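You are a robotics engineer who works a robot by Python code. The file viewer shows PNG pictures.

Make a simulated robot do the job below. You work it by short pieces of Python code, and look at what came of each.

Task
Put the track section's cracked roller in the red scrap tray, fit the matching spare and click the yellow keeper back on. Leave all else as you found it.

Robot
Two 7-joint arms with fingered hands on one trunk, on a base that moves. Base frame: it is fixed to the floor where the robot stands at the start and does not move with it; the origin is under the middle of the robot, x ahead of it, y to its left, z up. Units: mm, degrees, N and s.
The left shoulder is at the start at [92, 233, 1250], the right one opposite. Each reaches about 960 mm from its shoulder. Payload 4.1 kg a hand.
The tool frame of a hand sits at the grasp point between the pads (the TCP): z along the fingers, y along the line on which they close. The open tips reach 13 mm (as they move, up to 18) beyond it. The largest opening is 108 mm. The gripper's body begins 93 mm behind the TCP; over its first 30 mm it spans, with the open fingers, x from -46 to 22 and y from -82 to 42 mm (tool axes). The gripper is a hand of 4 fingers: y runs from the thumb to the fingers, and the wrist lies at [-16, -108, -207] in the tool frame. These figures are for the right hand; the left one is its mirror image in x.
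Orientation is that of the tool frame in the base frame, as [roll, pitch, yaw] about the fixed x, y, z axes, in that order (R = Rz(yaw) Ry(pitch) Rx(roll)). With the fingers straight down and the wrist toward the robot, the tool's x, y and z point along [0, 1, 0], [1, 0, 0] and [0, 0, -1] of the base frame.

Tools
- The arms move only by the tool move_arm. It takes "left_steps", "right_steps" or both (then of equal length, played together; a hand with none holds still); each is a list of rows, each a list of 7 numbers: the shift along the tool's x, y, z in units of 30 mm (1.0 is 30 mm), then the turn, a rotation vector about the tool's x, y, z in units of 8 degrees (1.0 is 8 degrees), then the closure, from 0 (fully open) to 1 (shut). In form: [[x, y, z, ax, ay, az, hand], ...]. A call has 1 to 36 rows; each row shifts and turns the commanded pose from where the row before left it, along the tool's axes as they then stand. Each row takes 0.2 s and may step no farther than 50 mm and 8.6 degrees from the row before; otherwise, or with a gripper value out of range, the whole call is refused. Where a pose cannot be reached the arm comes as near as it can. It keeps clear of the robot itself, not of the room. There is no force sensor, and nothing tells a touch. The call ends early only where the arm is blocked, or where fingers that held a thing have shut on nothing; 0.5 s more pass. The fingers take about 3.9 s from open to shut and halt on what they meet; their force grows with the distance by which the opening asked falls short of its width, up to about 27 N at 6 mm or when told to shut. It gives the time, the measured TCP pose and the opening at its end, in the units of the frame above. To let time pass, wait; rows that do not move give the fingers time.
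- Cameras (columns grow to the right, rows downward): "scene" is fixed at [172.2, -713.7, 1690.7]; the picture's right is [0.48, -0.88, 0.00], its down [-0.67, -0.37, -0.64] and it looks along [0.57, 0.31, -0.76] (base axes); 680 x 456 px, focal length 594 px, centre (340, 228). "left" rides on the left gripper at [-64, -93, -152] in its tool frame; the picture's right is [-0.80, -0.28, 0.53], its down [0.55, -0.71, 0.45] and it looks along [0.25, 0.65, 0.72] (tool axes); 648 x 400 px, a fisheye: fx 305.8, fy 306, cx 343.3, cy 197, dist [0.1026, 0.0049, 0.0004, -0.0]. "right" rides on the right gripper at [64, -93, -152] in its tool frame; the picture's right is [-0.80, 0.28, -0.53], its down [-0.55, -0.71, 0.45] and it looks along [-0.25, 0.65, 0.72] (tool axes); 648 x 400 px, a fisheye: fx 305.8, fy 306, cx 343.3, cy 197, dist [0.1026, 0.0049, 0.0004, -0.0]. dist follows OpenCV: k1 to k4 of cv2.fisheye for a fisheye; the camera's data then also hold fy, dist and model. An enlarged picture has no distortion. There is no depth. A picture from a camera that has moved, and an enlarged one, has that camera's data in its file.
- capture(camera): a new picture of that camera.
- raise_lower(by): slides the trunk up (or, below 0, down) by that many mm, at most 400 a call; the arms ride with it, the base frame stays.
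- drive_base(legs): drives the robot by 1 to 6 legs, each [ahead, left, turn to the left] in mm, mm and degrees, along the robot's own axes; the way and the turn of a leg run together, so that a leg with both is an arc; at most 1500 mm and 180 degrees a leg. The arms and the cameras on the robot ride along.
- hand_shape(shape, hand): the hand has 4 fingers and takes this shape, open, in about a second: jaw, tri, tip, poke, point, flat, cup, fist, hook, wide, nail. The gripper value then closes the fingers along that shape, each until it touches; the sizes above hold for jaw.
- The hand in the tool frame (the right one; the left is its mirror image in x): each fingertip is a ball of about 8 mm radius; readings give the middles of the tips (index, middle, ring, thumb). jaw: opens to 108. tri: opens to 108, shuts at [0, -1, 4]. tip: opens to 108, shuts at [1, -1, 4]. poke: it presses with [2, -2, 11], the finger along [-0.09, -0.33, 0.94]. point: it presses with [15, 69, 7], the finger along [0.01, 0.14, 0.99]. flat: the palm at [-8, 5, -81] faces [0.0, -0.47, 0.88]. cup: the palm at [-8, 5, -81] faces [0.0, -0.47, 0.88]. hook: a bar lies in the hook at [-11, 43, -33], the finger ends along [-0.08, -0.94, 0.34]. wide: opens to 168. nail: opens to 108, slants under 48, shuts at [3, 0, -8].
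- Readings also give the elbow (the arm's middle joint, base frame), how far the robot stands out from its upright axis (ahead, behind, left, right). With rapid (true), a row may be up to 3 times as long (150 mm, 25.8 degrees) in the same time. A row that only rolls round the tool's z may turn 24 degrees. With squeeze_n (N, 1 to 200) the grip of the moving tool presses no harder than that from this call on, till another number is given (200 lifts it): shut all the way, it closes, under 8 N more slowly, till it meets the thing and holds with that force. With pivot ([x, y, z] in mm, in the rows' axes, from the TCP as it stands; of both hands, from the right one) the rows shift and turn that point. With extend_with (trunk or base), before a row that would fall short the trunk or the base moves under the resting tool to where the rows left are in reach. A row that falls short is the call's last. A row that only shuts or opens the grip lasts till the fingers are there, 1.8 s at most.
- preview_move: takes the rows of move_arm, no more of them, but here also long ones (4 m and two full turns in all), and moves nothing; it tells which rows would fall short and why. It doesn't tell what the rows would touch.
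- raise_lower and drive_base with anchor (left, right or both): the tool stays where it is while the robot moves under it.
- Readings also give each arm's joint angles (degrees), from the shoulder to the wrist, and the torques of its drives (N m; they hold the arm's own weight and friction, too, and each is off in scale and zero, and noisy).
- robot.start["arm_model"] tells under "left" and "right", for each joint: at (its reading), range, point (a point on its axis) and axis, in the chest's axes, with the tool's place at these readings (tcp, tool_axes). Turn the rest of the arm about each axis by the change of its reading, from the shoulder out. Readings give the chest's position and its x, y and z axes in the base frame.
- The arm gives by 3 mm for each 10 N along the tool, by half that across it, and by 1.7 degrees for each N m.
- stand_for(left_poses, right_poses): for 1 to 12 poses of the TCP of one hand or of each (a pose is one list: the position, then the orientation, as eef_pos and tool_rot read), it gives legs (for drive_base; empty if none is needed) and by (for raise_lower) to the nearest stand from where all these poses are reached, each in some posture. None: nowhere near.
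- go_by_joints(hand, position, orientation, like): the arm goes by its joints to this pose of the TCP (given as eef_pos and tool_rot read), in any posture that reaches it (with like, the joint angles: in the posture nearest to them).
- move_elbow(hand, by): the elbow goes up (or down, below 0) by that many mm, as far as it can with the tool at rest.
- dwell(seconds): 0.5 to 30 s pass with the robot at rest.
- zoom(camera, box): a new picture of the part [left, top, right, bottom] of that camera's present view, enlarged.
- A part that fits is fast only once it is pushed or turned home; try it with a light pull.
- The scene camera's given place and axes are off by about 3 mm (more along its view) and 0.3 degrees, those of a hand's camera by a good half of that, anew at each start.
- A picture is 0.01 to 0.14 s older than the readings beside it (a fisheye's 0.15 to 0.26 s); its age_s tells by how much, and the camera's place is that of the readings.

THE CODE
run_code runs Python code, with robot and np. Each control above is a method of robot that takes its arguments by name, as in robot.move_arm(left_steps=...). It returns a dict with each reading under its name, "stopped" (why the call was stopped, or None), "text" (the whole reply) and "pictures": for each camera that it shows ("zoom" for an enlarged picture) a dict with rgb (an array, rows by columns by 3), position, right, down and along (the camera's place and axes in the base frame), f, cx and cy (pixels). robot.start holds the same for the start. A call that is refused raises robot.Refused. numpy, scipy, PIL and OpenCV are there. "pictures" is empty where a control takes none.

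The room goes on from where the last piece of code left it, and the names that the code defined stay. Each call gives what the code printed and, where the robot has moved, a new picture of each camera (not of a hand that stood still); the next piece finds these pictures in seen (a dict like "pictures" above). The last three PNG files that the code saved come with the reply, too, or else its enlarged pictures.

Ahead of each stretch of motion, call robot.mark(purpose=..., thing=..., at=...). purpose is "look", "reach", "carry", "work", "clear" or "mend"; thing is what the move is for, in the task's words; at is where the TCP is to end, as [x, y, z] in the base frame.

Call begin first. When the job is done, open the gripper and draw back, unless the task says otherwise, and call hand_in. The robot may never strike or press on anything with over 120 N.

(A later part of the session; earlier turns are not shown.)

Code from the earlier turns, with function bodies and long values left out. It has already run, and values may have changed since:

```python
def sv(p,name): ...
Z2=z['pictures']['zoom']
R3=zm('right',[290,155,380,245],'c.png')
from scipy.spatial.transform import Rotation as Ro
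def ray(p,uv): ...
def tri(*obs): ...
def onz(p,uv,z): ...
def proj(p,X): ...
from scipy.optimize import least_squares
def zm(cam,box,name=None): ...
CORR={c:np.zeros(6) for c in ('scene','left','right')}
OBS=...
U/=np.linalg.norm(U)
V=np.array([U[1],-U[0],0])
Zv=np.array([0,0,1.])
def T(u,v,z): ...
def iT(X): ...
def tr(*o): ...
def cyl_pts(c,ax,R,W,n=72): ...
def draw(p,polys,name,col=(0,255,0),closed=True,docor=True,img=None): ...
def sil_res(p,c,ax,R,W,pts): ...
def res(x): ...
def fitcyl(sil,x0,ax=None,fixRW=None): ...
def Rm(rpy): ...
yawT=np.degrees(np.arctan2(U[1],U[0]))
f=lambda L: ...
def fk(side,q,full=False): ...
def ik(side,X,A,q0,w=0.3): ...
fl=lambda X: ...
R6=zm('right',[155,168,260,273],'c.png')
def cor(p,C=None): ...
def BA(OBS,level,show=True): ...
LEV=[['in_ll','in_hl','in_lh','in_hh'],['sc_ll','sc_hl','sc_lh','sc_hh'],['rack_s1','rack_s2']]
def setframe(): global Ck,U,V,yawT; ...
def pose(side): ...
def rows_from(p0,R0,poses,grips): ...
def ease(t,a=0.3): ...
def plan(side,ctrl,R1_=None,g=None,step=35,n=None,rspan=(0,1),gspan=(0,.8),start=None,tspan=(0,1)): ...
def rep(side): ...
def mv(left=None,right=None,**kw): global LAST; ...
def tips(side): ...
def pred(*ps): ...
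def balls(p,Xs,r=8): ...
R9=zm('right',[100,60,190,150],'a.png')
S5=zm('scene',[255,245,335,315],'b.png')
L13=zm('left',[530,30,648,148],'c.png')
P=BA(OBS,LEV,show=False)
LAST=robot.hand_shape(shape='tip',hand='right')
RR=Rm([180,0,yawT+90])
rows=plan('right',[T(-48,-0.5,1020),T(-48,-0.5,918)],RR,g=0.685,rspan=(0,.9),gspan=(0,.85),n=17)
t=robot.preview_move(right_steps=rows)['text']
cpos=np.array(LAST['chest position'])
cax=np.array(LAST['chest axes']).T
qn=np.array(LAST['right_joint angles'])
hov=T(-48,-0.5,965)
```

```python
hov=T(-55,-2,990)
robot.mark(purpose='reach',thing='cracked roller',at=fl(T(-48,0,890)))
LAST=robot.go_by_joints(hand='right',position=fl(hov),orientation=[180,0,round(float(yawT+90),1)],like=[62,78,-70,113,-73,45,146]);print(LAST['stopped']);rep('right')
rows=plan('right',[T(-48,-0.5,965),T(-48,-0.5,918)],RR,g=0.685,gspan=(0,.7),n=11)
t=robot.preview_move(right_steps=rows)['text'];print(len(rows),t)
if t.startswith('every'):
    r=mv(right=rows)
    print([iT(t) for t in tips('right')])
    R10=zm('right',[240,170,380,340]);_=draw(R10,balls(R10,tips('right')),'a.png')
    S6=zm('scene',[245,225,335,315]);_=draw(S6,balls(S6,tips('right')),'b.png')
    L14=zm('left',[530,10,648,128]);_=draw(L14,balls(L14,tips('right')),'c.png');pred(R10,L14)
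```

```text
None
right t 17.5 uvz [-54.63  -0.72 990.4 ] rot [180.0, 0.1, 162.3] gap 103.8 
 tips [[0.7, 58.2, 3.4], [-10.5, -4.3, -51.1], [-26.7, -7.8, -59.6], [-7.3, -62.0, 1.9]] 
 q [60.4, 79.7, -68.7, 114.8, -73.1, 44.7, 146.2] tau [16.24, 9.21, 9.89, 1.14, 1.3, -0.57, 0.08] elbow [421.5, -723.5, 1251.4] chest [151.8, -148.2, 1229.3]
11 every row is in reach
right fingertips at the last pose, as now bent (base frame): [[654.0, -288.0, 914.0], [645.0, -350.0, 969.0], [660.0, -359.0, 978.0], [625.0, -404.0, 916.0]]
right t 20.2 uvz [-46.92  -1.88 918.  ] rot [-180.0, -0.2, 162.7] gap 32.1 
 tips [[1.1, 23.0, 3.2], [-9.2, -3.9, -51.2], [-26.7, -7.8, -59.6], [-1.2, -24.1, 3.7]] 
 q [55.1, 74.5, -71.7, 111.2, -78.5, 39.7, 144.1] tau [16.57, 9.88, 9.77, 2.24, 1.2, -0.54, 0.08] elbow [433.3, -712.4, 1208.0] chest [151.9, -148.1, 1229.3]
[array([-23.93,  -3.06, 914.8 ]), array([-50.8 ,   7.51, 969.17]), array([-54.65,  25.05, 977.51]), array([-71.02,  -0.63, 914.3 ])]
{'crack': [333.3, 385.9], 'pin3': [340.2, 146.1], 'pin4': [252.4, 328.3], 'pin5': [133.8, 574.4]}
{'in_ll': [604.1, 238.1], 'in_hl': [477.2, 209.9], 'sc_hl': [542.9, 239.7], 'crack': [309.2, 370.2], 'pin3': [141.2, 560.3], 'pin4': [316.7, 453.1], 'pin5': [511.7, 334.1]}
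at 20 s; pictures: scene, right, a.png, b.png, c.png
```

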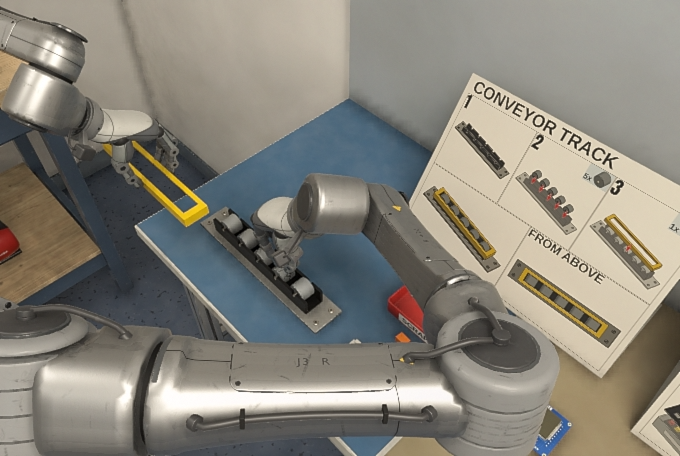

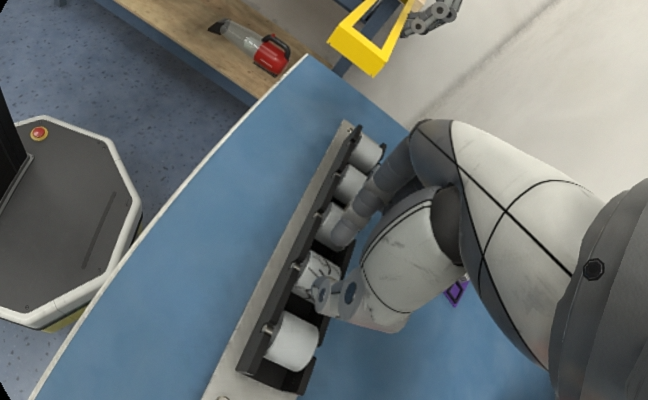

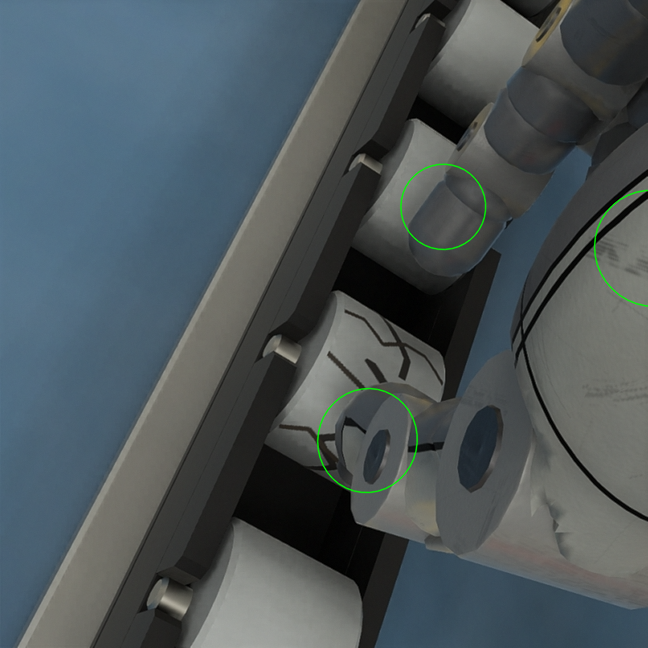

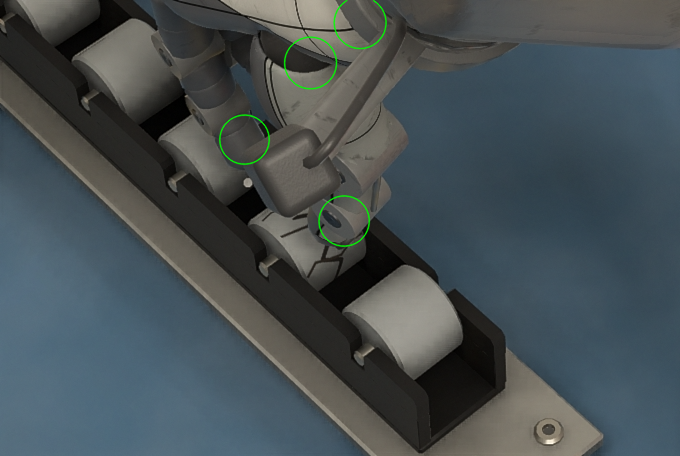

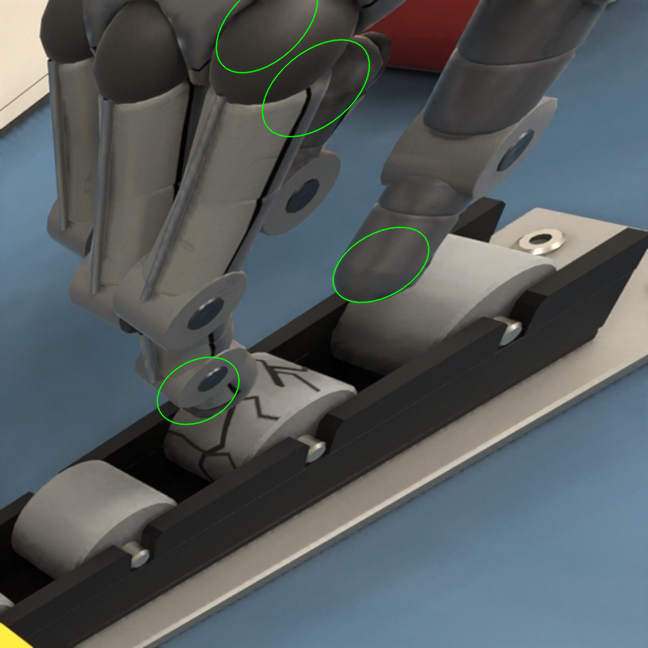

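```python
for n,uv in dict(pin3=(356,165),pin4=(270,349),pin5=(157,594)).items(): OBS[n].append((R10,uv))
R11=zm('right',[310,95,390,175],'a.png')
R12=zm('right',[190,320,310,400],'b.png');pred(R11,R12)
P=BA(OBS,LEV,show=False);setframe();pred(R10,R11,R12)
print([iT(t) for t in tips('right')])
_=draw(R10,balls(R10,tips('right')),'c.png')
```

```text
{'in_lh': [398.0, 252.2], 'in_hh': [569.2, 385.8], 'sc_lh': [311.1, 263.9], 'sc_hh': [488.9, 401.2]}
{'in_ll': [378.8, 264.9], 'in_hl': [581.8, 361.7], 'bot_ll': [223.9, 361.2], 'sc_ll': [150.9, 543.1], 'sc_hl': [395.2, 641.4], 'pin5': [405.4, 101.5]}
cost 69.06024261692826 {'scene': array([ 0.11, -1.47,  2.83,  0.19, -0.23, -0.38]), 'left': array([-0.77,  0.75,  0.07,  0.16, -0.  ,  0.01]), 'right': array([-0.26, -0.84,  1.96,  0.03,  0.08, -0.08]), 'odo': array([-2.17,  0.97,  0.  ,  0.  , -0.  , -0.  ])}
[ 656.86 -296.77  889.8 ] 72.55356701778838
{'crack': [350.7, 404.2], 'pin3': [354.4, 162.4], 'pin4': [268.9, 346.1], 'pin5': [154.0, 593.8]}
{'in_lh': [420.2, 280.0], 'in_hh': [590.6, 412.7], 'sc_lh': [330.5, 288.6], 'sc_hh': [507.6, 425.1]}
{'in_ll': [406.3, 292.1], 'in_hl': [607.9, 387.4], 'bot_ll': [251.7, 388.0], 'sc_ll': [178.8, 569.6], 'pin5': [430.4, 125.4]}
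[array([-26.07,  -6.46, 914.8 ]), array([-52.94,   4.1 , 969.17]), array([-56.8 ,  21.64, 977.51]), array([-73.16,  -4.04, 914.3 ])]
at 20 s; pictures: a.png, b.png, c.png
```

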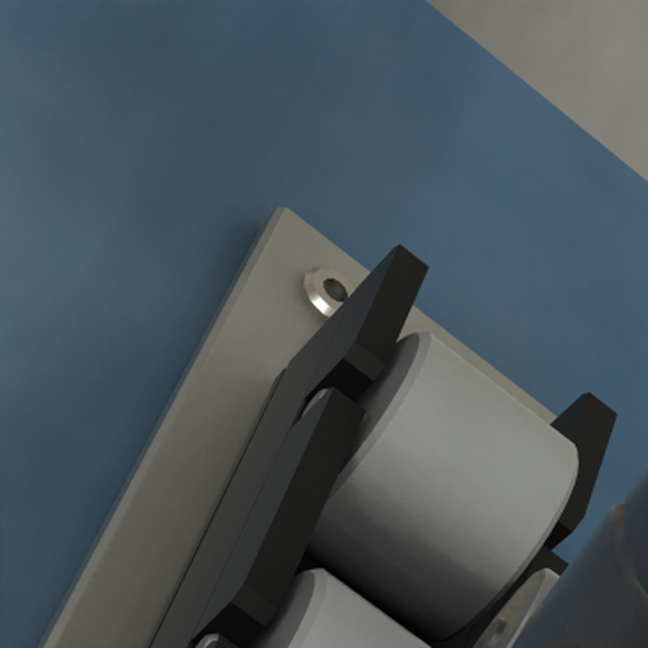

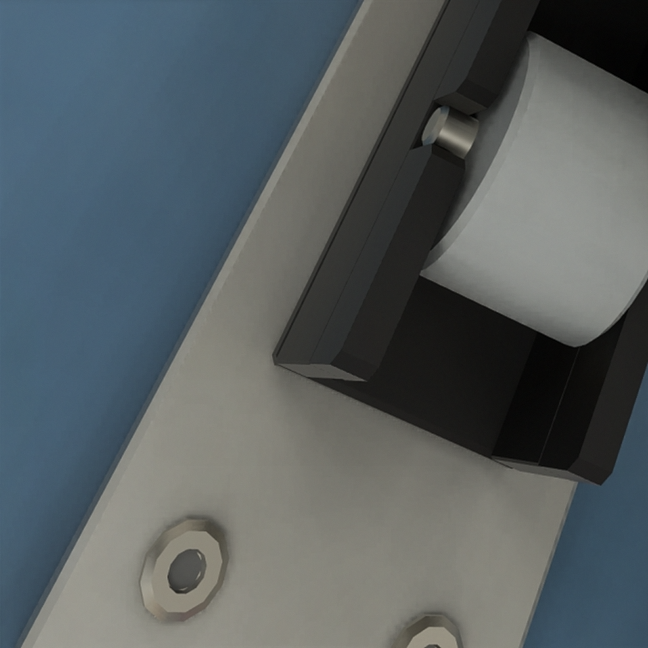

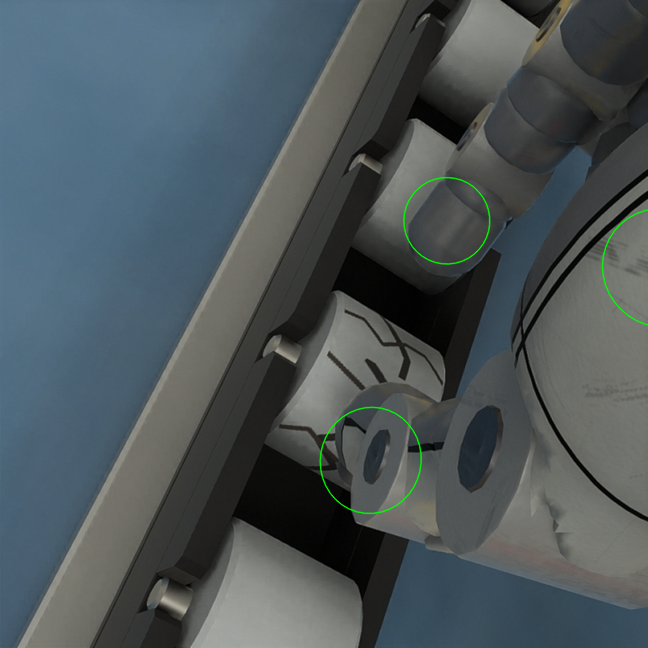

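```python
OBS['sc_lh'].append((R11,(335,289)));OBS['sc_ll'].append((R12,(186,571)));OBS['pin5'].append((R12,(434,126)))
P=BA(OBS,LEV,show=False);setframe()
MOD={n:iT(P[n]) for n in P}
for n in MOD: print(n,MOD[n])
def pnp(obs,sp=2.5,sr=0.15):
    # obs: (picture, uv, name or uvz), all from one camera at one pose -> function that corrects such pictures
    cam=obs[0][0]['cam']
    def f(p,d): return cor(p,{**CORR,cam:CORR[cam]+d})
    def res(d):
        r=[]
        for p,uv,n in obs:
            X=T(*(MOD[n] if isinstance(n,str) else n));q=f(p,d);r+=list((proj(q,X)[0]-uv)/q['f']*np.linalg.norm(X-q['position'])/.3)
        return np.r_[r,d[:3]/sp,d[3:]/sr]
    s=least_squares(res,np.zeros(6));print('pnp',cam,s.x,'rms mm',round(.3*np.sqrt(np.mean(s.fun[:-6]**2)),2))
    return lambda p:f(p,s.x)
fR=pnp([(R10,(356,165),'pin3'),(R10,(270,349),'pin4'),(R10,(157,594),'pin5'),(R11,(335,289),'sc_lh'),(R12,(186,571),'sc_ll')])
fL=pnp([(L14,(140,557),'pin3'),(L14,(316,450),'pin4'),(L14,(511,331),'pin5'),(L14,(541,239),'sc_hl')])
fS=pnp([(S6,(172,185),'pin3'),(S6,(264,270),'pin4'),(S6,(359,358),'pin5'),(S6,(549,429),'sc_hl')])
for n,o in dict(thumbDIP=[(fL(L14),(516,149)),(fR(R10),(376,457)),(fS(S6),(332,219))],idxDIP=[(fL(L14),(213,378)),(fR(R10),(468,137)),(fS(S6),(198,113))],idxPIP=[(fL(L14),(205,313)),(fR(R10),(549,24)),(fS(S6),(165,54))]).items():
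    X,e=tri(*o);print(n,iT(X),e)
R13=zm('right',[290,210,390,325],'a.png');L15=zm('left',[555,35,625,105],'b.png');S7=zm('scene',[255,235,305,280],'c.png')
```

```text
cost 70.92431318228184 {'scene': array([ 0.07, -1.31,  3.02,  0.2 , -0.23, -0.35]), 'left': array([-0.8 ,  0.76,  0.09,  0.16, -0.01,  0.01]), 'right': array([-0.31, -0.99,  1.98,  0.01,  0.07, -0.06]), 'odo': array([-2.18,  0.8 ,  0.  ,  0.  , -0.  ,  0.02])}
[ 656.93 -296.69  889.82] 72.54654179280504
in_ll [-116.08  -14.44  889.83]
in_hl [-116.08   14.44  889.83]
bot_ll [-129.25  -22.27  872.65]
sc_ll [-147.15  -16.78  856.78]
sc_hl [-147.23   17.21  856.78]
pl_ll [-159.5   -28.69  853.11]
in_lh [116.04 -14.57 889.82]
in_hh [116.11  14.57 889.82]
sc_lh [147.46 -17.04 856.78]
crack [-56.68  -2.72 892.93]
rack_s1 [-217.14  -19.58  854.67]
rack_s2 [-323.43  -19.59  854.67]
rack_c2 [-329.89  -47.09  851.49]
sc_hh [147.46  17.11 856.77]
pin3 [ -0.23 -17.9  878.86]
pin4 [-48.3  -17.81 878.87]
pin5 [-96.31 -17.67 878.87]
spin [-298.56  -38.84  875.54]
pnp right [-0.1  -0.69 -0.22 -0.07 -0.05  0.02] rms mm 0.16
pnp left [ 0.21  1.97  0.79  0.12  0.11 -0.12] rms mm 0.2
pnp scene [-0.09  0.21  1.66 -0.01  0.03  0.09] rms mm 0.15
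thumbDIP [-81.92 -12.6  935.24] [0.14 0.4  0.33]
idxDIP [-16.59 -13.88 927.68] [0.72 0.44 0.92]
idxPIP [ -8.32 -17.39 953.61] [0.6  0.18 0.64]
at 20 s; pictures: a.png, b.png, c.png
```

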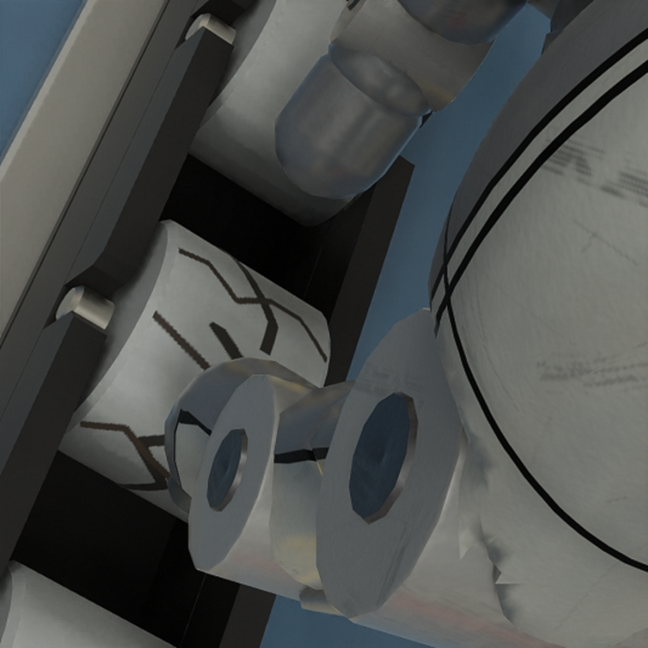

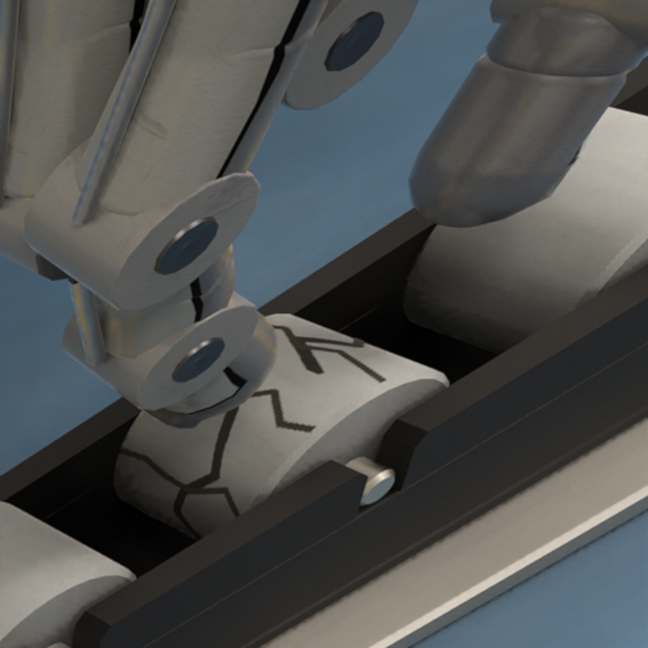

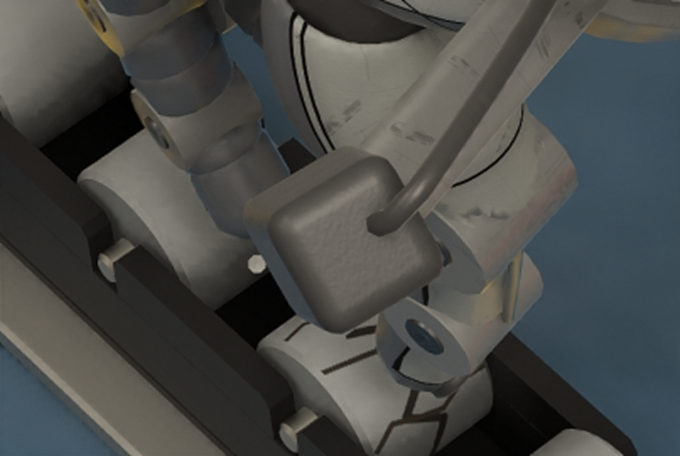

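```python
def fitball(obs,x0):
    rs=[ray(q,uv) for q,pts in obs for uv in pts]
    def res(x): X=T(*x[:3]);return [np.linalg.norm(np.cross(X-o,d))-x[3] for o,d in rs]
    s=least_squares(res,x0);return s.x,s.fun.std()
print('idx',fitball([(fR(R13),[(275,140),(281,172),(303,193),(340,199),(372,187),(390,165)]),(fL(L15),[(145,412),(185,427),(225,412),(262,385),(277,350)]),(fS(S7),[(205,210),(225,232)])],[-25,-4,914,8]))
print('thumb',fitball([(fL(L15),[(410,178),(415,205),(440,224),(480,226),(525,212),(555,188)]),(fR(R13),[(170,490),(165,425),(180,388),(215,363),(255,357)]),(fS(S7),[(378,330),(382,362),(410,386),(450,394)])],[-72,-4,914,8]))
print([iT(t) for t in tips('right')]);rep('right')
```

```text
idx (array([-27.24,  -4.99, 912.91,   7.85]), np.float64(0.28578213703794286))
thumb (array([-69.94,  -3.11, 914.97,   9.08]), np.float64(0.5524386127415715))
[array([-26.18,  -6.5 , 914.8 ]), array([-53.05,   4.06, 969.17]), array([-56.9 ,  21.6 , 977.51]), array([-73.27,  -4.08, 914.3 ])]
right t 20.2 uvz [-49.18  -5.33 918.  ] rot [-180.0, -0.2, 162.7] gap 32.1 
 tips [[1.1, 23.0, 3.2], [-9.2, -3.9, -51.2], [-26.7, -7.8, -59.6], [-1.2, -24.1, 3.7]] 
 q [55.1, 74.5, -71.7, 111.2, -78.5, 39.7, 144.1] tau [16.57, 9.88, 9.77, 2.24, 1.2, -0.54, 0.08] elbow [433.3, -712.4, 1208.0] chest [151.9, -148.1, 1229.3]
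at 20 s; pictures: none, as the robot has not moved
```

```python
p_,R_=pose('right')
FEAT={n:R_.inv().apply(T(*x)-p_) for n,x in dict(thumbDIP=(-81.92,-12.6,935.24),idxDIP=(-16.59,-13.88,927.68),idx=(-27.24,-4.99,912.91),thumb=(-69.94,-3.11,914.97)).items()};print(FEAT)
RR=Rm([180,0,160.0])
r=mv(right=plan('right',[T(-49.1,-1,912),T(-49.1,-1,900)],RR,g=0.65,gspan=(0,.2),n=4))
def look3():
    a=zm('right',[270,190,400,340],'a.png');b=zm('left',[545,30,635,120],'b.png');c=zm('scene',[250,238,320,298],'c.png')
    for p in (a,b,c): print({n:proj(cor(p),P[n])[0].round(0).tolist() for n in ('pin3','pin4','pin5')})
    return a,b,c
R14,L16,S8=look3()
```

```text
{'thumbDIP': array([  7.42, -32.72, -17.21]), 'idxDIP': array([ 8.5 , 32.61, -9.65]), 'idx': array([-0.42, 21.94,  5.09]), 'thumb': array([ -2.17, -20.77,   3.02])}
right t 21.5 uvz [-50.91  -1.85 900.  ] rot [179.8, 0.3, 160.0] gap 37.7 
 tips [[-0.7, 25.7, 3.6], [-9.2, -3.9, -51.2], [-26.7, -7.8, -59.6], [-2.2, -26.6, 2.8]] 
 q [54.0, 73.9, -72.7, 110.4, -81.6, 37.1, 147.0] tau [16.55, 9.96, 9.8, 2.53, 1.14, -0.6, 0.12] elbow [432.3, -713.3, 1205.8] chest [151.8, -148.2, 1229.3]
{'pin3': [273.0, 45.0], 'pin4': [184.0, 270.0], 'pin5': [62.0, 577.0]}
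{'pin3': [114.0, 586.0], 'pin4': [352.0, 442.0], 'pin5': [615.0, 281.0]}
{'pin3': [129.0, 179.0], 'pin4': [266.0, 306.0], 'pin5': [409.0, 438.0]}
at 22 s; pictures: scene, right, a.png, b.png, c.png
```

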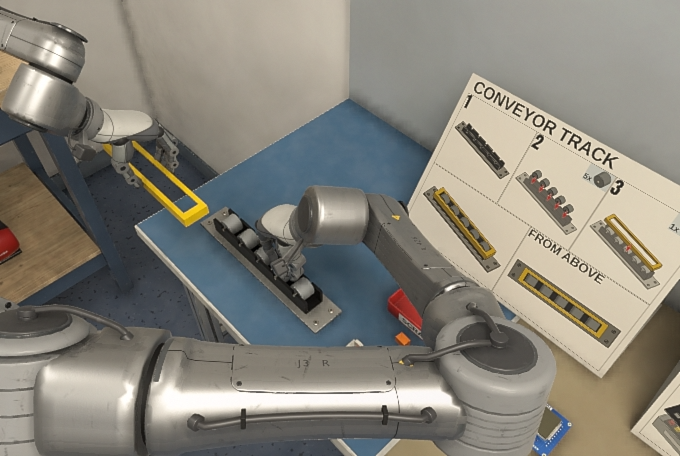

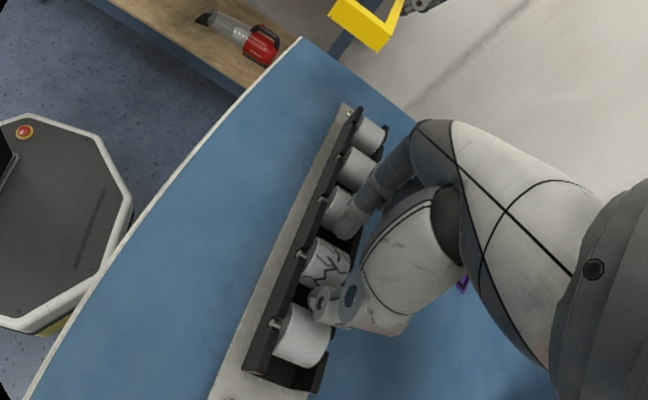

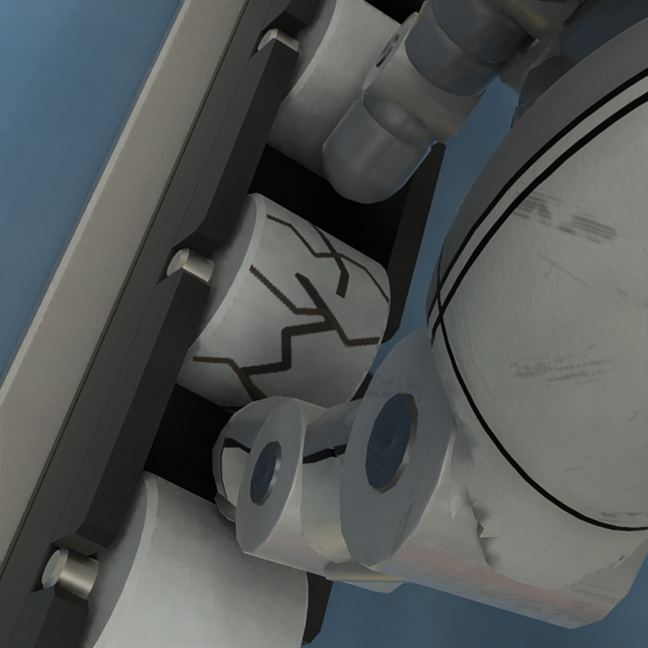

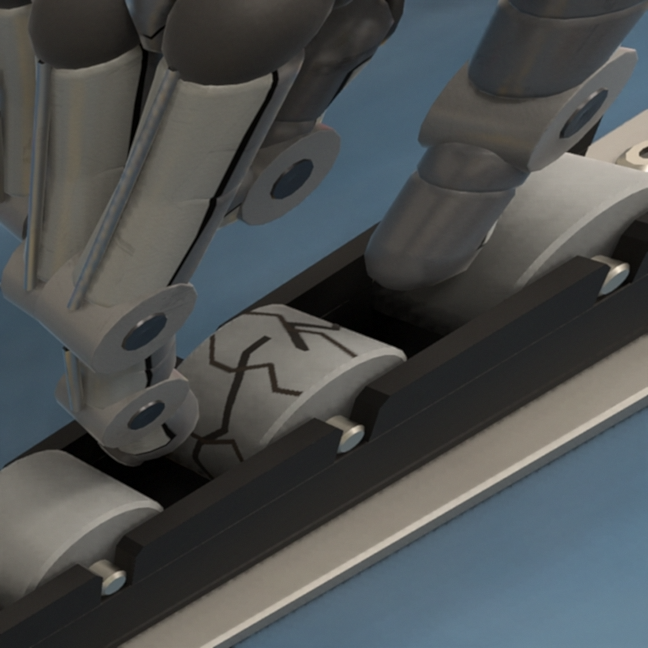

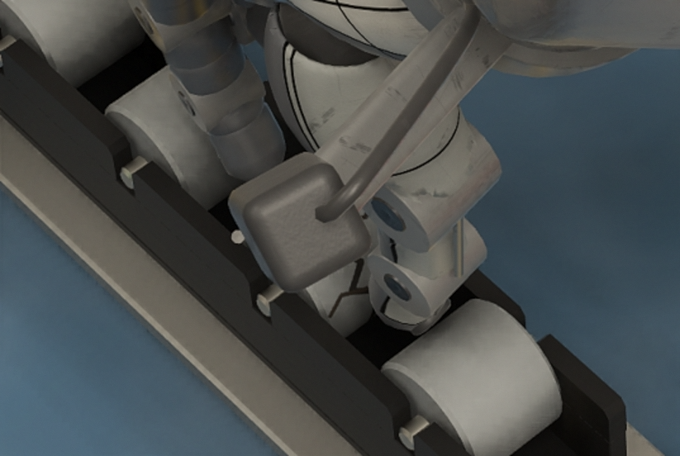

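```python
fR=pnp([(R14,(268,40),'pin3'),(R14,(177,263),'pin4'),(R14,(53,568),'pin5')],sp=1.2)
fL=pnp([(L16,(113,583),'pin3'),(L16,(351,438),'pin4'),(L16,(614,278),'pin5')])
fS=pnp([(S8,(127,179),'pin3'),(S8,(264,306),'pin4'),(S8,(407,437),'pin5')])
for n,o in dict(thumbDIP=[(fL(L16),(584,114)),(fR(R14),(265,472)),(fS(S8),(397,286))],idxDIP=[(fL(L16),(146,414)),(fR(R14),(386,54)),(fS(S8),(185,100))]).items():
    X,e=tri(*o);print(n,iT(X),e)
print('idx',fitball([(fR(R14),[(323,155),(328,181),(345,198),(372,204),(400,192),(414,172)]),(fL(L16),[(102,450),(133,465),(167,453),(190,434),(199,408)]),(fS(S8),[(222,162),(237,178),(285,145)])],[-25,-4,894,8]))
print('thumb',fitball([(fL(L16),[(365,255),(369,275),(390,289),(420,290),(452,279),(474,260)]),(fR(R14),[(217,495),(212,450),(224,421),(250,402),(280,396)]),(fS(S8),[(368,288),(372,310),(392,328),(418,334)])],[-72,-4,894,8]))
print([iT(t) for t in tips('right')])
```

```text
pnp right [ 1.01  0.93 -0.15 -0.02  0.   -0.09] rms mm 0.12
pnp left [ 0.35  0.65  0.12 -0.02  0.01 -0.02] rms mm 0.07
pnp scene [ 0.23  0.19 -0.41  0.01  0.02  0.03] rms mm 0.09
thumbDIP [-86.61  -9.25 916.77] [0.29 0.16 0.16]
idxDIP [-13.08  -7.3  909.18] [0.28 0.79 0.72]
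idx (array([-22.11,   1.75, 894.07,   7.79]), np.float64(0.2368084980948646))
thumb (array([-77.02,   1.27, 896.1 ,   9.29]), np.float64(0.3573226400339498))
[array([-25.26,   0.01, 896.49]), array([-55.38,   6.89, 951.23]), array([-60.08,  24.16, 959.71]), array([-77.57,  -0.82, 897.12])]
at 22 s; pictures: none, as the robot has not moved
```

```python
def rel(side,du,dv,dz): return pose(side)[0]+du*U+dv*V+dz*Zv
tgt=rel('right',1.2,-1.2,-8.5)
robot.mark(purpose='reach',thing='cracked roller',at=fl(tgt))
r=mv(right=plan('right',[tgt],None,g=0.68,gspan=(0,.2),n=3)+[[0,0,0,0,0,0,1.]],squeeze_n=10)
print([iT(t) for t in tips('right')])
R15,L17,S9=look3();RG=pose('right')
```

```text
right t 23.7 uvz [-50.92  -1.53 892.1 ] rot [179.8, 0.3, 160.0] gap 23.2 
 tips [[1.1, 19.4, 4.1], [-8.7, -4.3, -55.5], [-26.8, -7.4, -64.2], [-0.7, -20.0, 2.8]] 
 q [53.5, 73.2, -73.1, 110.0, -82.5, 36.5, 147.2] tau [16.19, 8.62, 9.68, 2.68, 1.32, -0.67, 0.1] elbow [433.0, -710.2, 1197.1] chest [151.8, -148.4, 1229.3]
[array([-31.47,  -1.75, 888.06]), array([-55.78,   6.67, 947.63]), array([-59.71,  24.57, 956.41]), array([-70.92,  -1.71, 889.23])]
{'pin3': [293.0, 29.0], 'pin4': [205.0, 258.0], 'pin5': [84.0, 575.0]}
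{'pin3': [114.0, 587.0], 'pin4': [351.0, 442.0], 'pin5': [614.0, 282.0]}
{'pin3': [129.0, 179.0], 'pin4': [266.0, 306.0], 'pin5': [409.0, 438.0]}
at 24 s; pictures: scene, right, a.png, b.png, c.png
```

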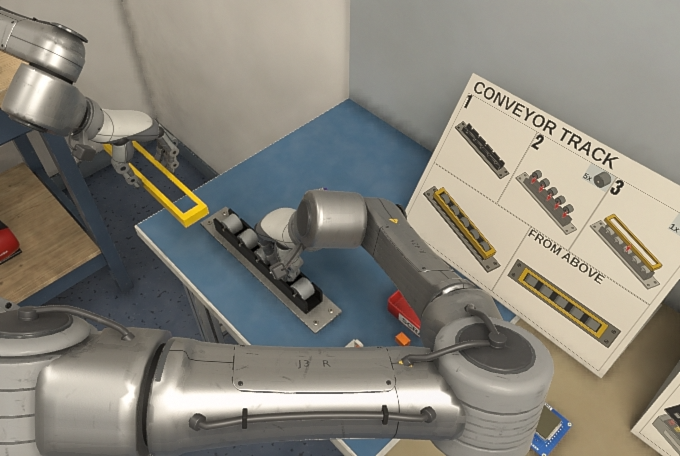

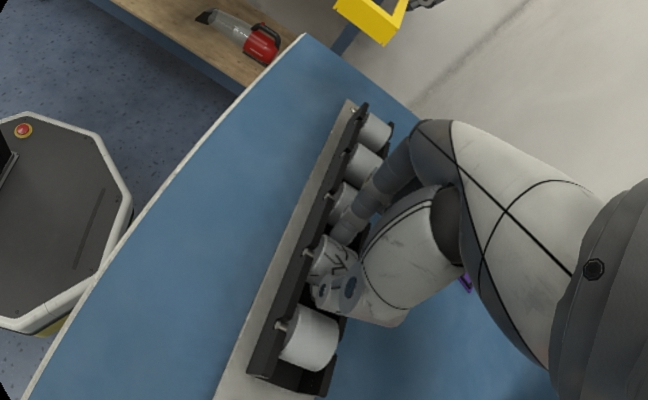

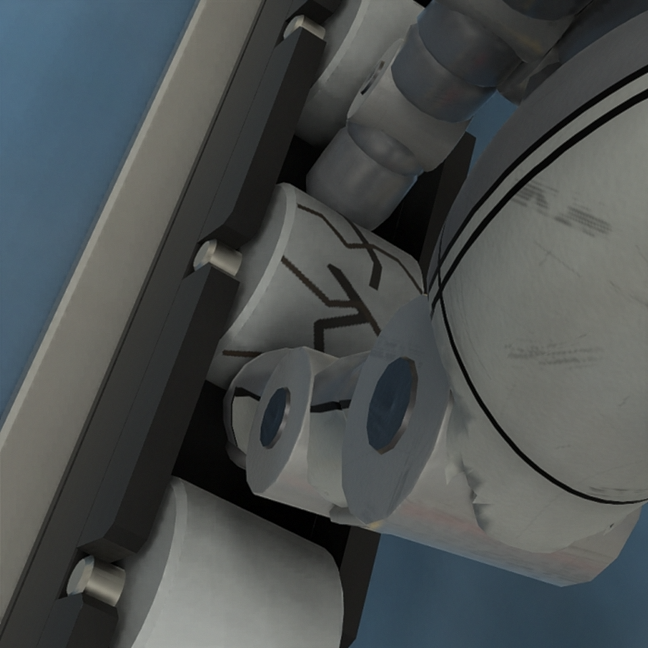

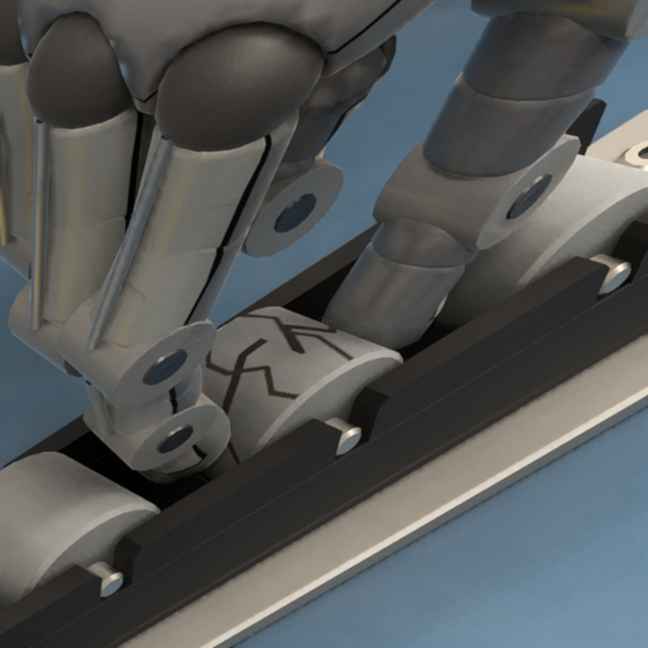

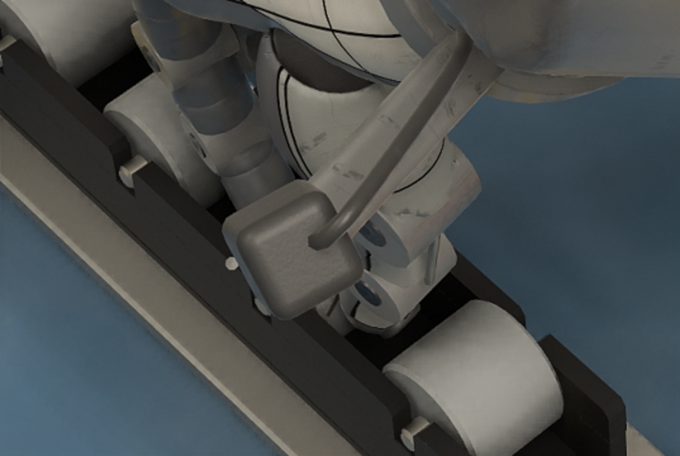

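```python
trayT=T(-270,128,886)
robot.mark(purpose='carry',thing='cracked roller',at=fl(trayT))
r=mv(right=[[0,0,-d/30,0,0,0,1.] for d in (2,4,6,8,10)])
R16=zm('right',[270,190,400,340],'a.png');L18=zm('left',[535,10,635,110],'b.png')
```

```text
right t 25.2 uvz [-51.16  -2.29 922.9 ] rot [179.8, 0.4, 160.0] gap 23.1 
 tips [[1.1, 19.4, 4.1], [-9.6, -1.3, -64.3], [-27.0, -4.9, -71.6], [-0.7, -20.0, 2.8]] 
 q [55.6, 75.2, -71.6, 111.9, -80.6, 38.8, 148.2] tau [15.85, 9.13, 9.78, 1.82, 1.35, -0.61, 0.06] elbow [431.2, -714.7, 1214.5] chest [151.8, -148.1, 1229.3]
at 25 s; pictures: scene, right, a.png, b.png
```

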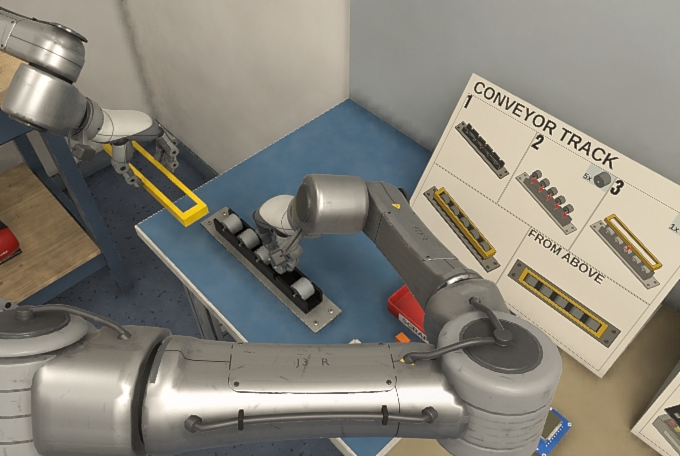

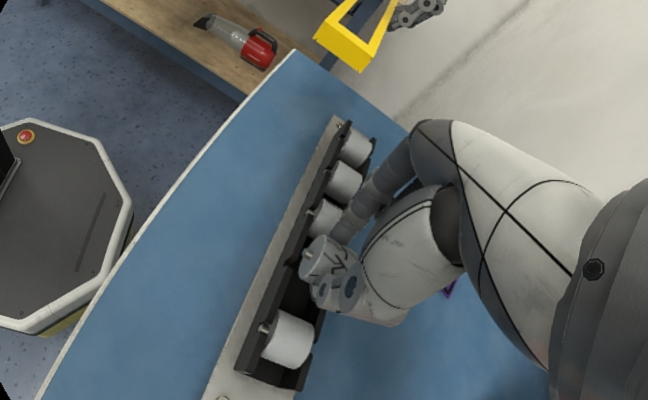

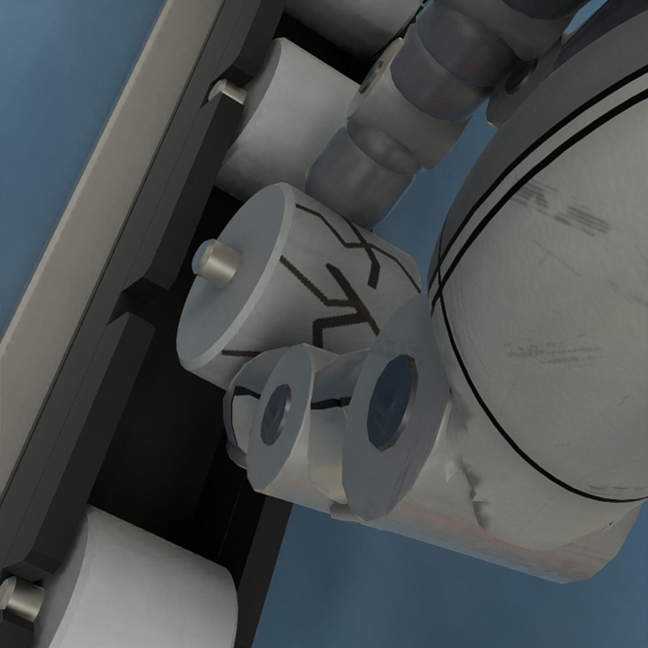

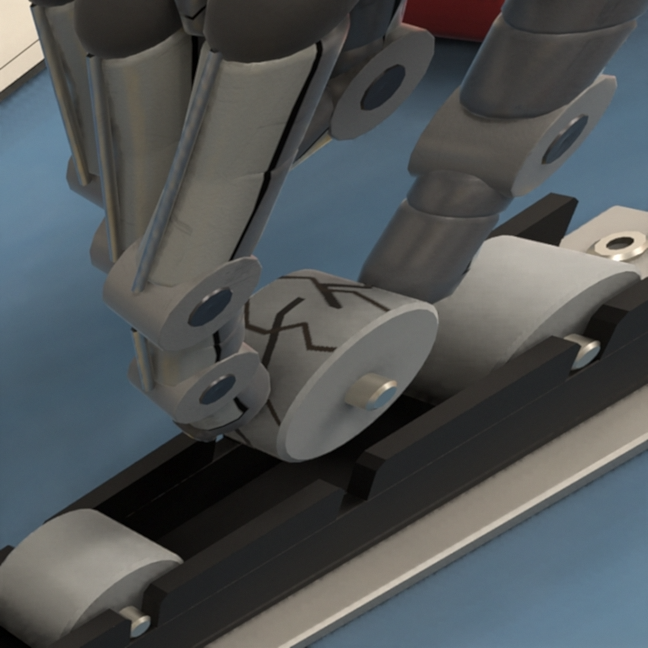

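```python
trayT=T(-272,127,884)
rows=plan('right',[T(-55,0,960),T(-272,127,970),trayT],RR,n=15)
t=robot.preview_move(right_steps=rows)['text'];print(len(rows),t);print(np.array([iT(p) for p in plan.pts]).round(0).tolist())
if t.startswith('every'):
    robot.mark(purpose='carry',thing='cracked roller',at=fl(trayT))
    r=mv(right=rows)
    R17=zm('right',[200,130,440,400],'a.png')
    print(proj(cor(dict(r['pictures']['right'],cam='right')),P['spin']) if r['pictures'] else '')
```

```text
15 every row is in reach
right fingertips at the last pose, as now bent (base frame): [[702.0, -575.0, 878.0], [705.0, -598.0, 946.0], [722.0, -607.0, 953.0], [691.0, -612.0, 880.0]]
[[-52.0, -2.0, 926.0], [-56.0, 0.0, 935.0], [-67.0, 7.0, 945.0], [-86.0, 18.0, 954.0], [-110.0, 32.0, 960.0], [-136.0, 48.0, 963.0], [-162.0, 63.0, 965.0], [-188.0, 78.0, 965.0], [-214.0, 93.0, 961.0], [-238.0, 107.0, 952.0], [-258.0, 119.0, 934.0], [-268.0, 125.0, 914.0], [-271.0, 127.0, 897.0], [-272.0, 127.0, 887.0], [-272.0, 127.0, 884.0]]
right t 28.7 uvz [-272.78  127.66  882.  ] rot [-180.0, -0.4, 160.2] gap 23.1 
 tips [[1.1, 19.4, 4.1], [-9.6, -1.3, -64.3], [-27.0, -4.9, -71.6], [-0.7, -20.0, 2.8]] 
 q [37.6, 81.4, -61.5, 79.2, -46.7, 54.7, 92.8] tau [13.83, 15.0, 8.57, -0.13, 0.86, -0.1, 0.06] elbow [358.5, -743.6, 1196.7] chest [150.2, -148.2, 1228.6]
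at 29 s; pictures: scene, right, a.png
```

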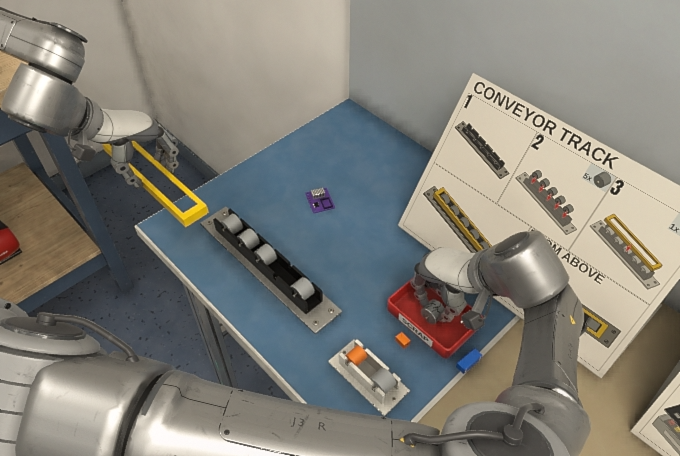

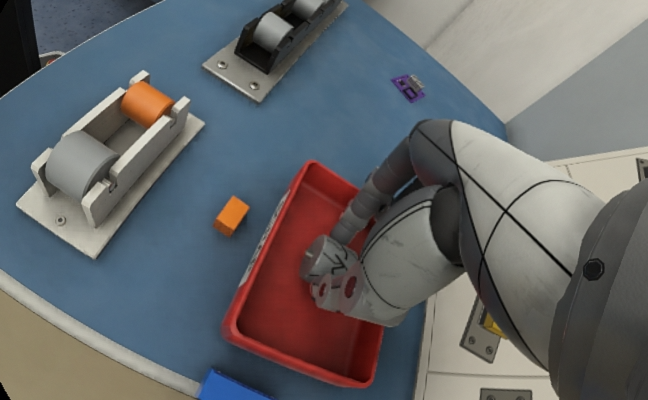

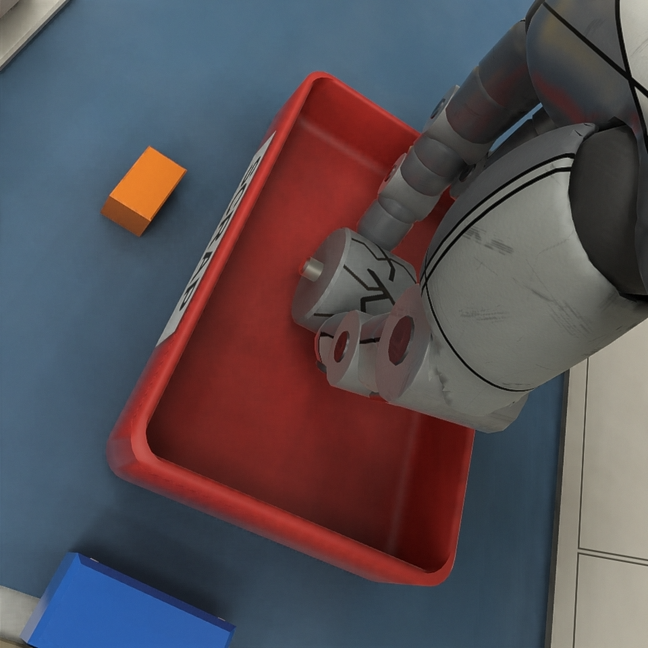

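```python
R18=zm('right',[10,110,150,260],'c.png');pred(R18)
robot.mark(purpose='clear',thing='cracked roller',at=fl(pose('right')[0]))
r=mv(right=[[0,0,0,0,0,0,0.62]])
SP=np.array([-298.5,-20.5,875.5])
hov=T(SP[0]-1.5,SP[1]-1.5,906)
rows=plan('right',[T(-272,127,965),T(SP[0]-1.5,SP[1]-1.5,965),hov],RR,n=12)
t=robot.preview_move(right_steps=rows)['text'];print(len(rows),t);print(np.array([iT(p) for p in plan.pts]).round(0).tolist())
if t.startswith('every'):
    robot.mark(purpose='reach',thing='matching spare',at=fl(T(SP[0]-1.5,SP[1]-1.5,888.5)))
    r=mv(right=rows)
    R19=zm('right',[240,160,420,390],'a.png');pred(R19)
    S10=zm('scene',[335,325,425,415],'b.png')
```

```text
{'rack_s2': [292.6, 447.1], 'rack_c2': [61.9, 402.1], 'spin': [271.8, 222.8]}
right t 30.4 uvz [-271.13  125.57  880.3 ] rot [-180.0, -0.4, 160.2] gap 39.8 
 tips [[-0.9, 28.2, 4.1], [-9.6, -4.5, -52.0], [-26.8, -7.6, -60.2], [-1.5, -28.9, 2.8]] 
 q [37.5, 81.5, -61.6, 79.4, -46.8, 54.5, 92.8] tau [14.82, 16.6, 10.17, 0.24, 1.29, 0.03, 0.09] elbow [357.7, -745.0, 1196.8] chest [150.3, -148.5, 1229.5]
12 every row is in reach
right fingertips at the last pose, as now bent (base frame): [[557.0, -549.0, 904.0], [555.0, -582.0, 960.0], [570.0, -592.0, 968.0], [539.0, -603.0, 905.0]]
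[[-271.0, 126.0, 884.0], [-271.0, 125.0, 896.0], [-272.0, 122.0, 916.0], [-275.0, 111.0, 940.0], [-279.0, 89.0, 958.0], [-284.0, 62.0, 965.0], [-289.0, 34.0, 964.0], [-294.0, 7.0, 957.0], [-298.0, -13.0, 940.0], [-300.0, -20.0, 922.0], [-300.0, -22.0, 910.0], [-300.0, -22.0, 906.0]]
right t 33.3 uvz [-298.02  -20.28  905.8 ] rot [-179.7, 0.1, 160.2] gap 39.1 
 tips [[-0.9, 28.2, 4.1], [-8.8, -3.9, -51.1], [-26.8, -7.6, -60.2], [-1.5, -28.9, 2.8]] 
 q [20.1, 103.3, -60.7, 109.8, -35.3, 36.6, 83.9] tau [7.58, 16.63, 7.97, 0.34, 1.0, 0.16, 0.05] elbow [256.8, -763.6, 1302.0] chest [151.3, -149.6, 1229.2]
{'sc_hl': [453.4, 23.7], 'rack_s1': [333.6, 102.6], 'rack_s2': [223.0, 397.6], 'rack_c2': [114.8, 379.9], 'spin': [226.6, 259.6]}
at 33 s; pictures: scene, right, c.png, a.png, b.png
```

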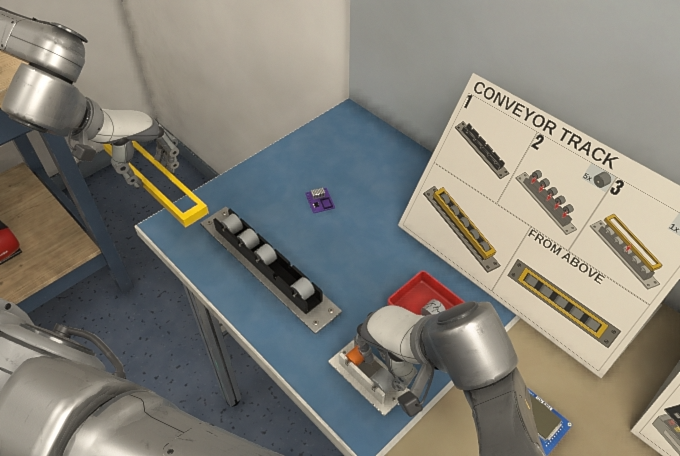

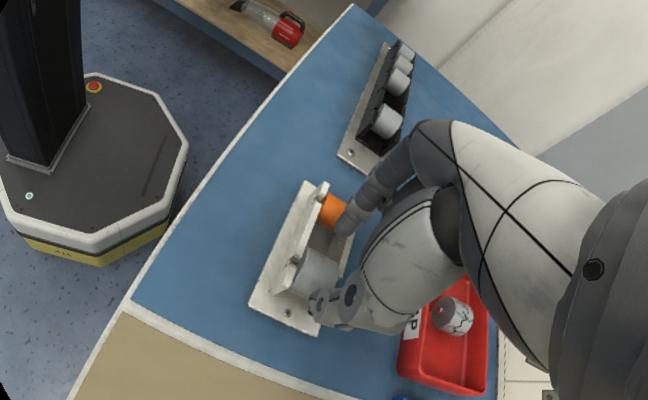

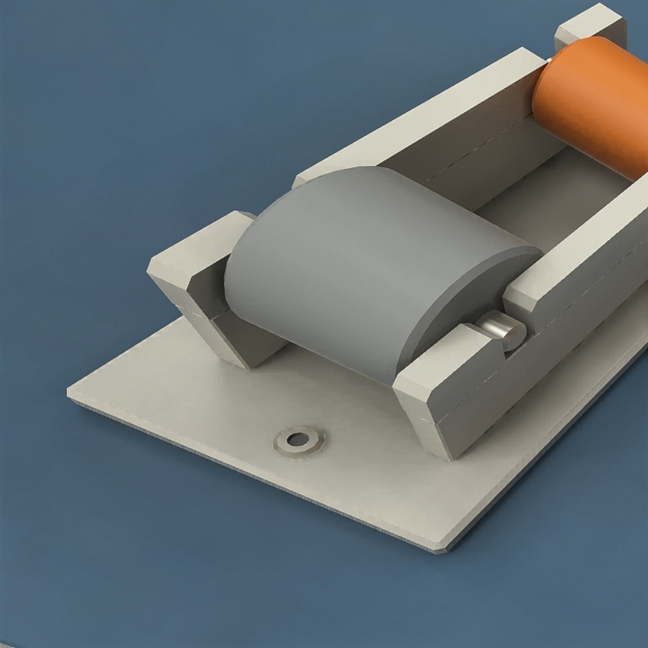

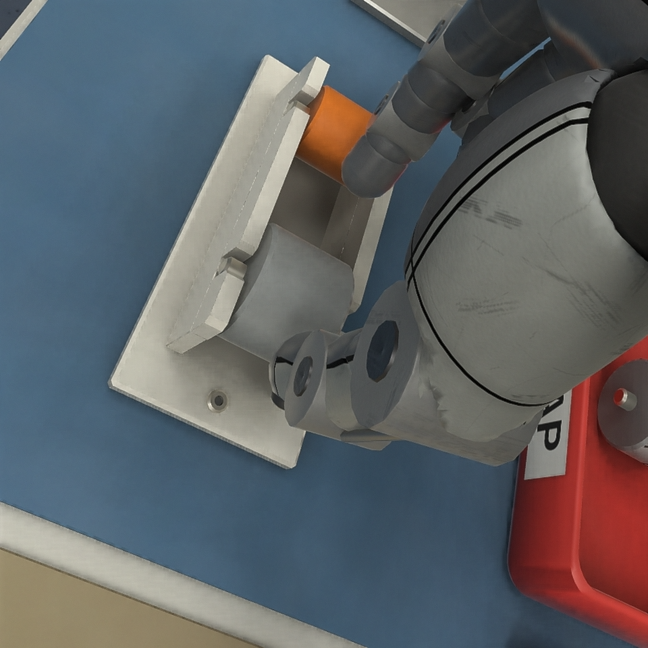

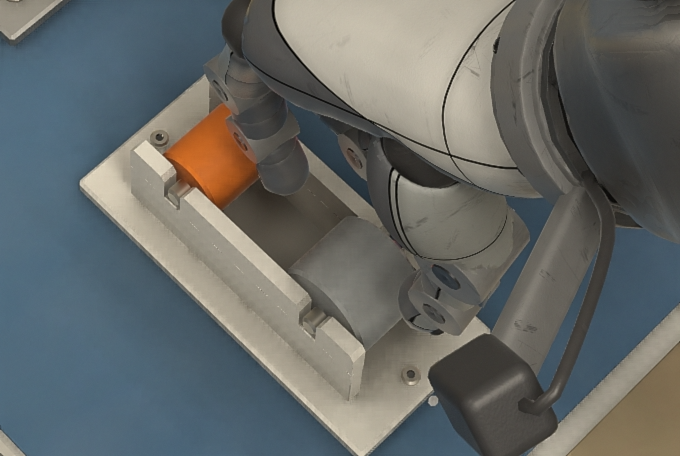

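```python
def toolpose(f,p,ps):
    # hand pose as the picture implies it (reading ps, corrected as the camera was)
    a,b=cor(p),f(p);Ma=np.stack([a['right'],a['down'],a['along']],1);Mb=np.stack([b['right'],b['down'],b['along']],1);D=Mb@np.linalg.inv(Ma)
    return D@(ps[0]-a['position'])+b['position'],Ro.from_matrix(D)*ps[1]
f15=pnp([(R15,(292,29),'pin3'),(R15,(204,256),'pin4'),(R15,(79,576),'pin5')],sp=1.2)
g_=toolpose(f15,R15,RG);print('old grasp',iT(g_[0]),g_[1].as_euler('xyz',degrees=True))
f19=pnp([(R19,(218,401),'rack_s2'),(R19,(109,383),'rack_c2'),(R19,(223,265),'spin')],sp=1.5)
h_=toolpose(f19,R19,pose('right'));print('now',iT(h_[0]),h_[1].as_euler('xyz',degrees=True))
f18=pnp([(R18,(298,439),'rack_s2'),(R18,(67,391),'rack_c2')],sp=1.5)
print('far pin',iT(onz(f18(R18),(515,337),875.5)))
fS=pnp([(S10,(411,374),'rack_s2'),(S10,(159,137),'rack_s1'),(S10,(307,327),'spin')])
for n,o in dict(thumbDIP=[(f19(R19),(303,376)),(fS(S10),(434,314))],idxDIP=[(f19(R19),(382,105)),(fS(S10),(241,142))]).items():
    X,e=tri(*o);print(n,iT(X),e)
print('idx',fitball([(f19(R19),[(342,170),(348,189),(365,197),(383,193),(394,181)]),(fS(S10),[(260,175),(272,191),(290,194),(304,184),(309,168)])],[-270,-20,900,8]))
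```

```text
pnp right [ 0.29  0.14  0.45  0.01 -0.01 -0.04] rms mm 0.15
old grasp [-50.62  -1.12 891.89] [179.8    0.32 160.04]
pnp right [ 1.05 -0.97 -0.09  0.03  0.03 -0.08] rms mm 0.25
now [-296.99  -19.88  906.96] [-179.72    0.16  160.26]
pnp right [-1.02  1.33  0.16 -0.01 -0.01 -0.08] rms mm 0.2
far pin [-299.07   -1.09  875.5 ]
pnp scene [0.04 0.01 0.2  0.01 0.01 0.01] rms mm 0.03
thumbDIP [-334.9   -30.03  926.95] [0.12 0.12]
idxDIP [-257.97  -26.72  915.4 ] [0.19 0.19]
idx (array([-267.49,  -18.29,  901.06,    7.18]), np.float64(0.09818799847116333))
at 33 s; pictures: none, as the robot has not moved
```

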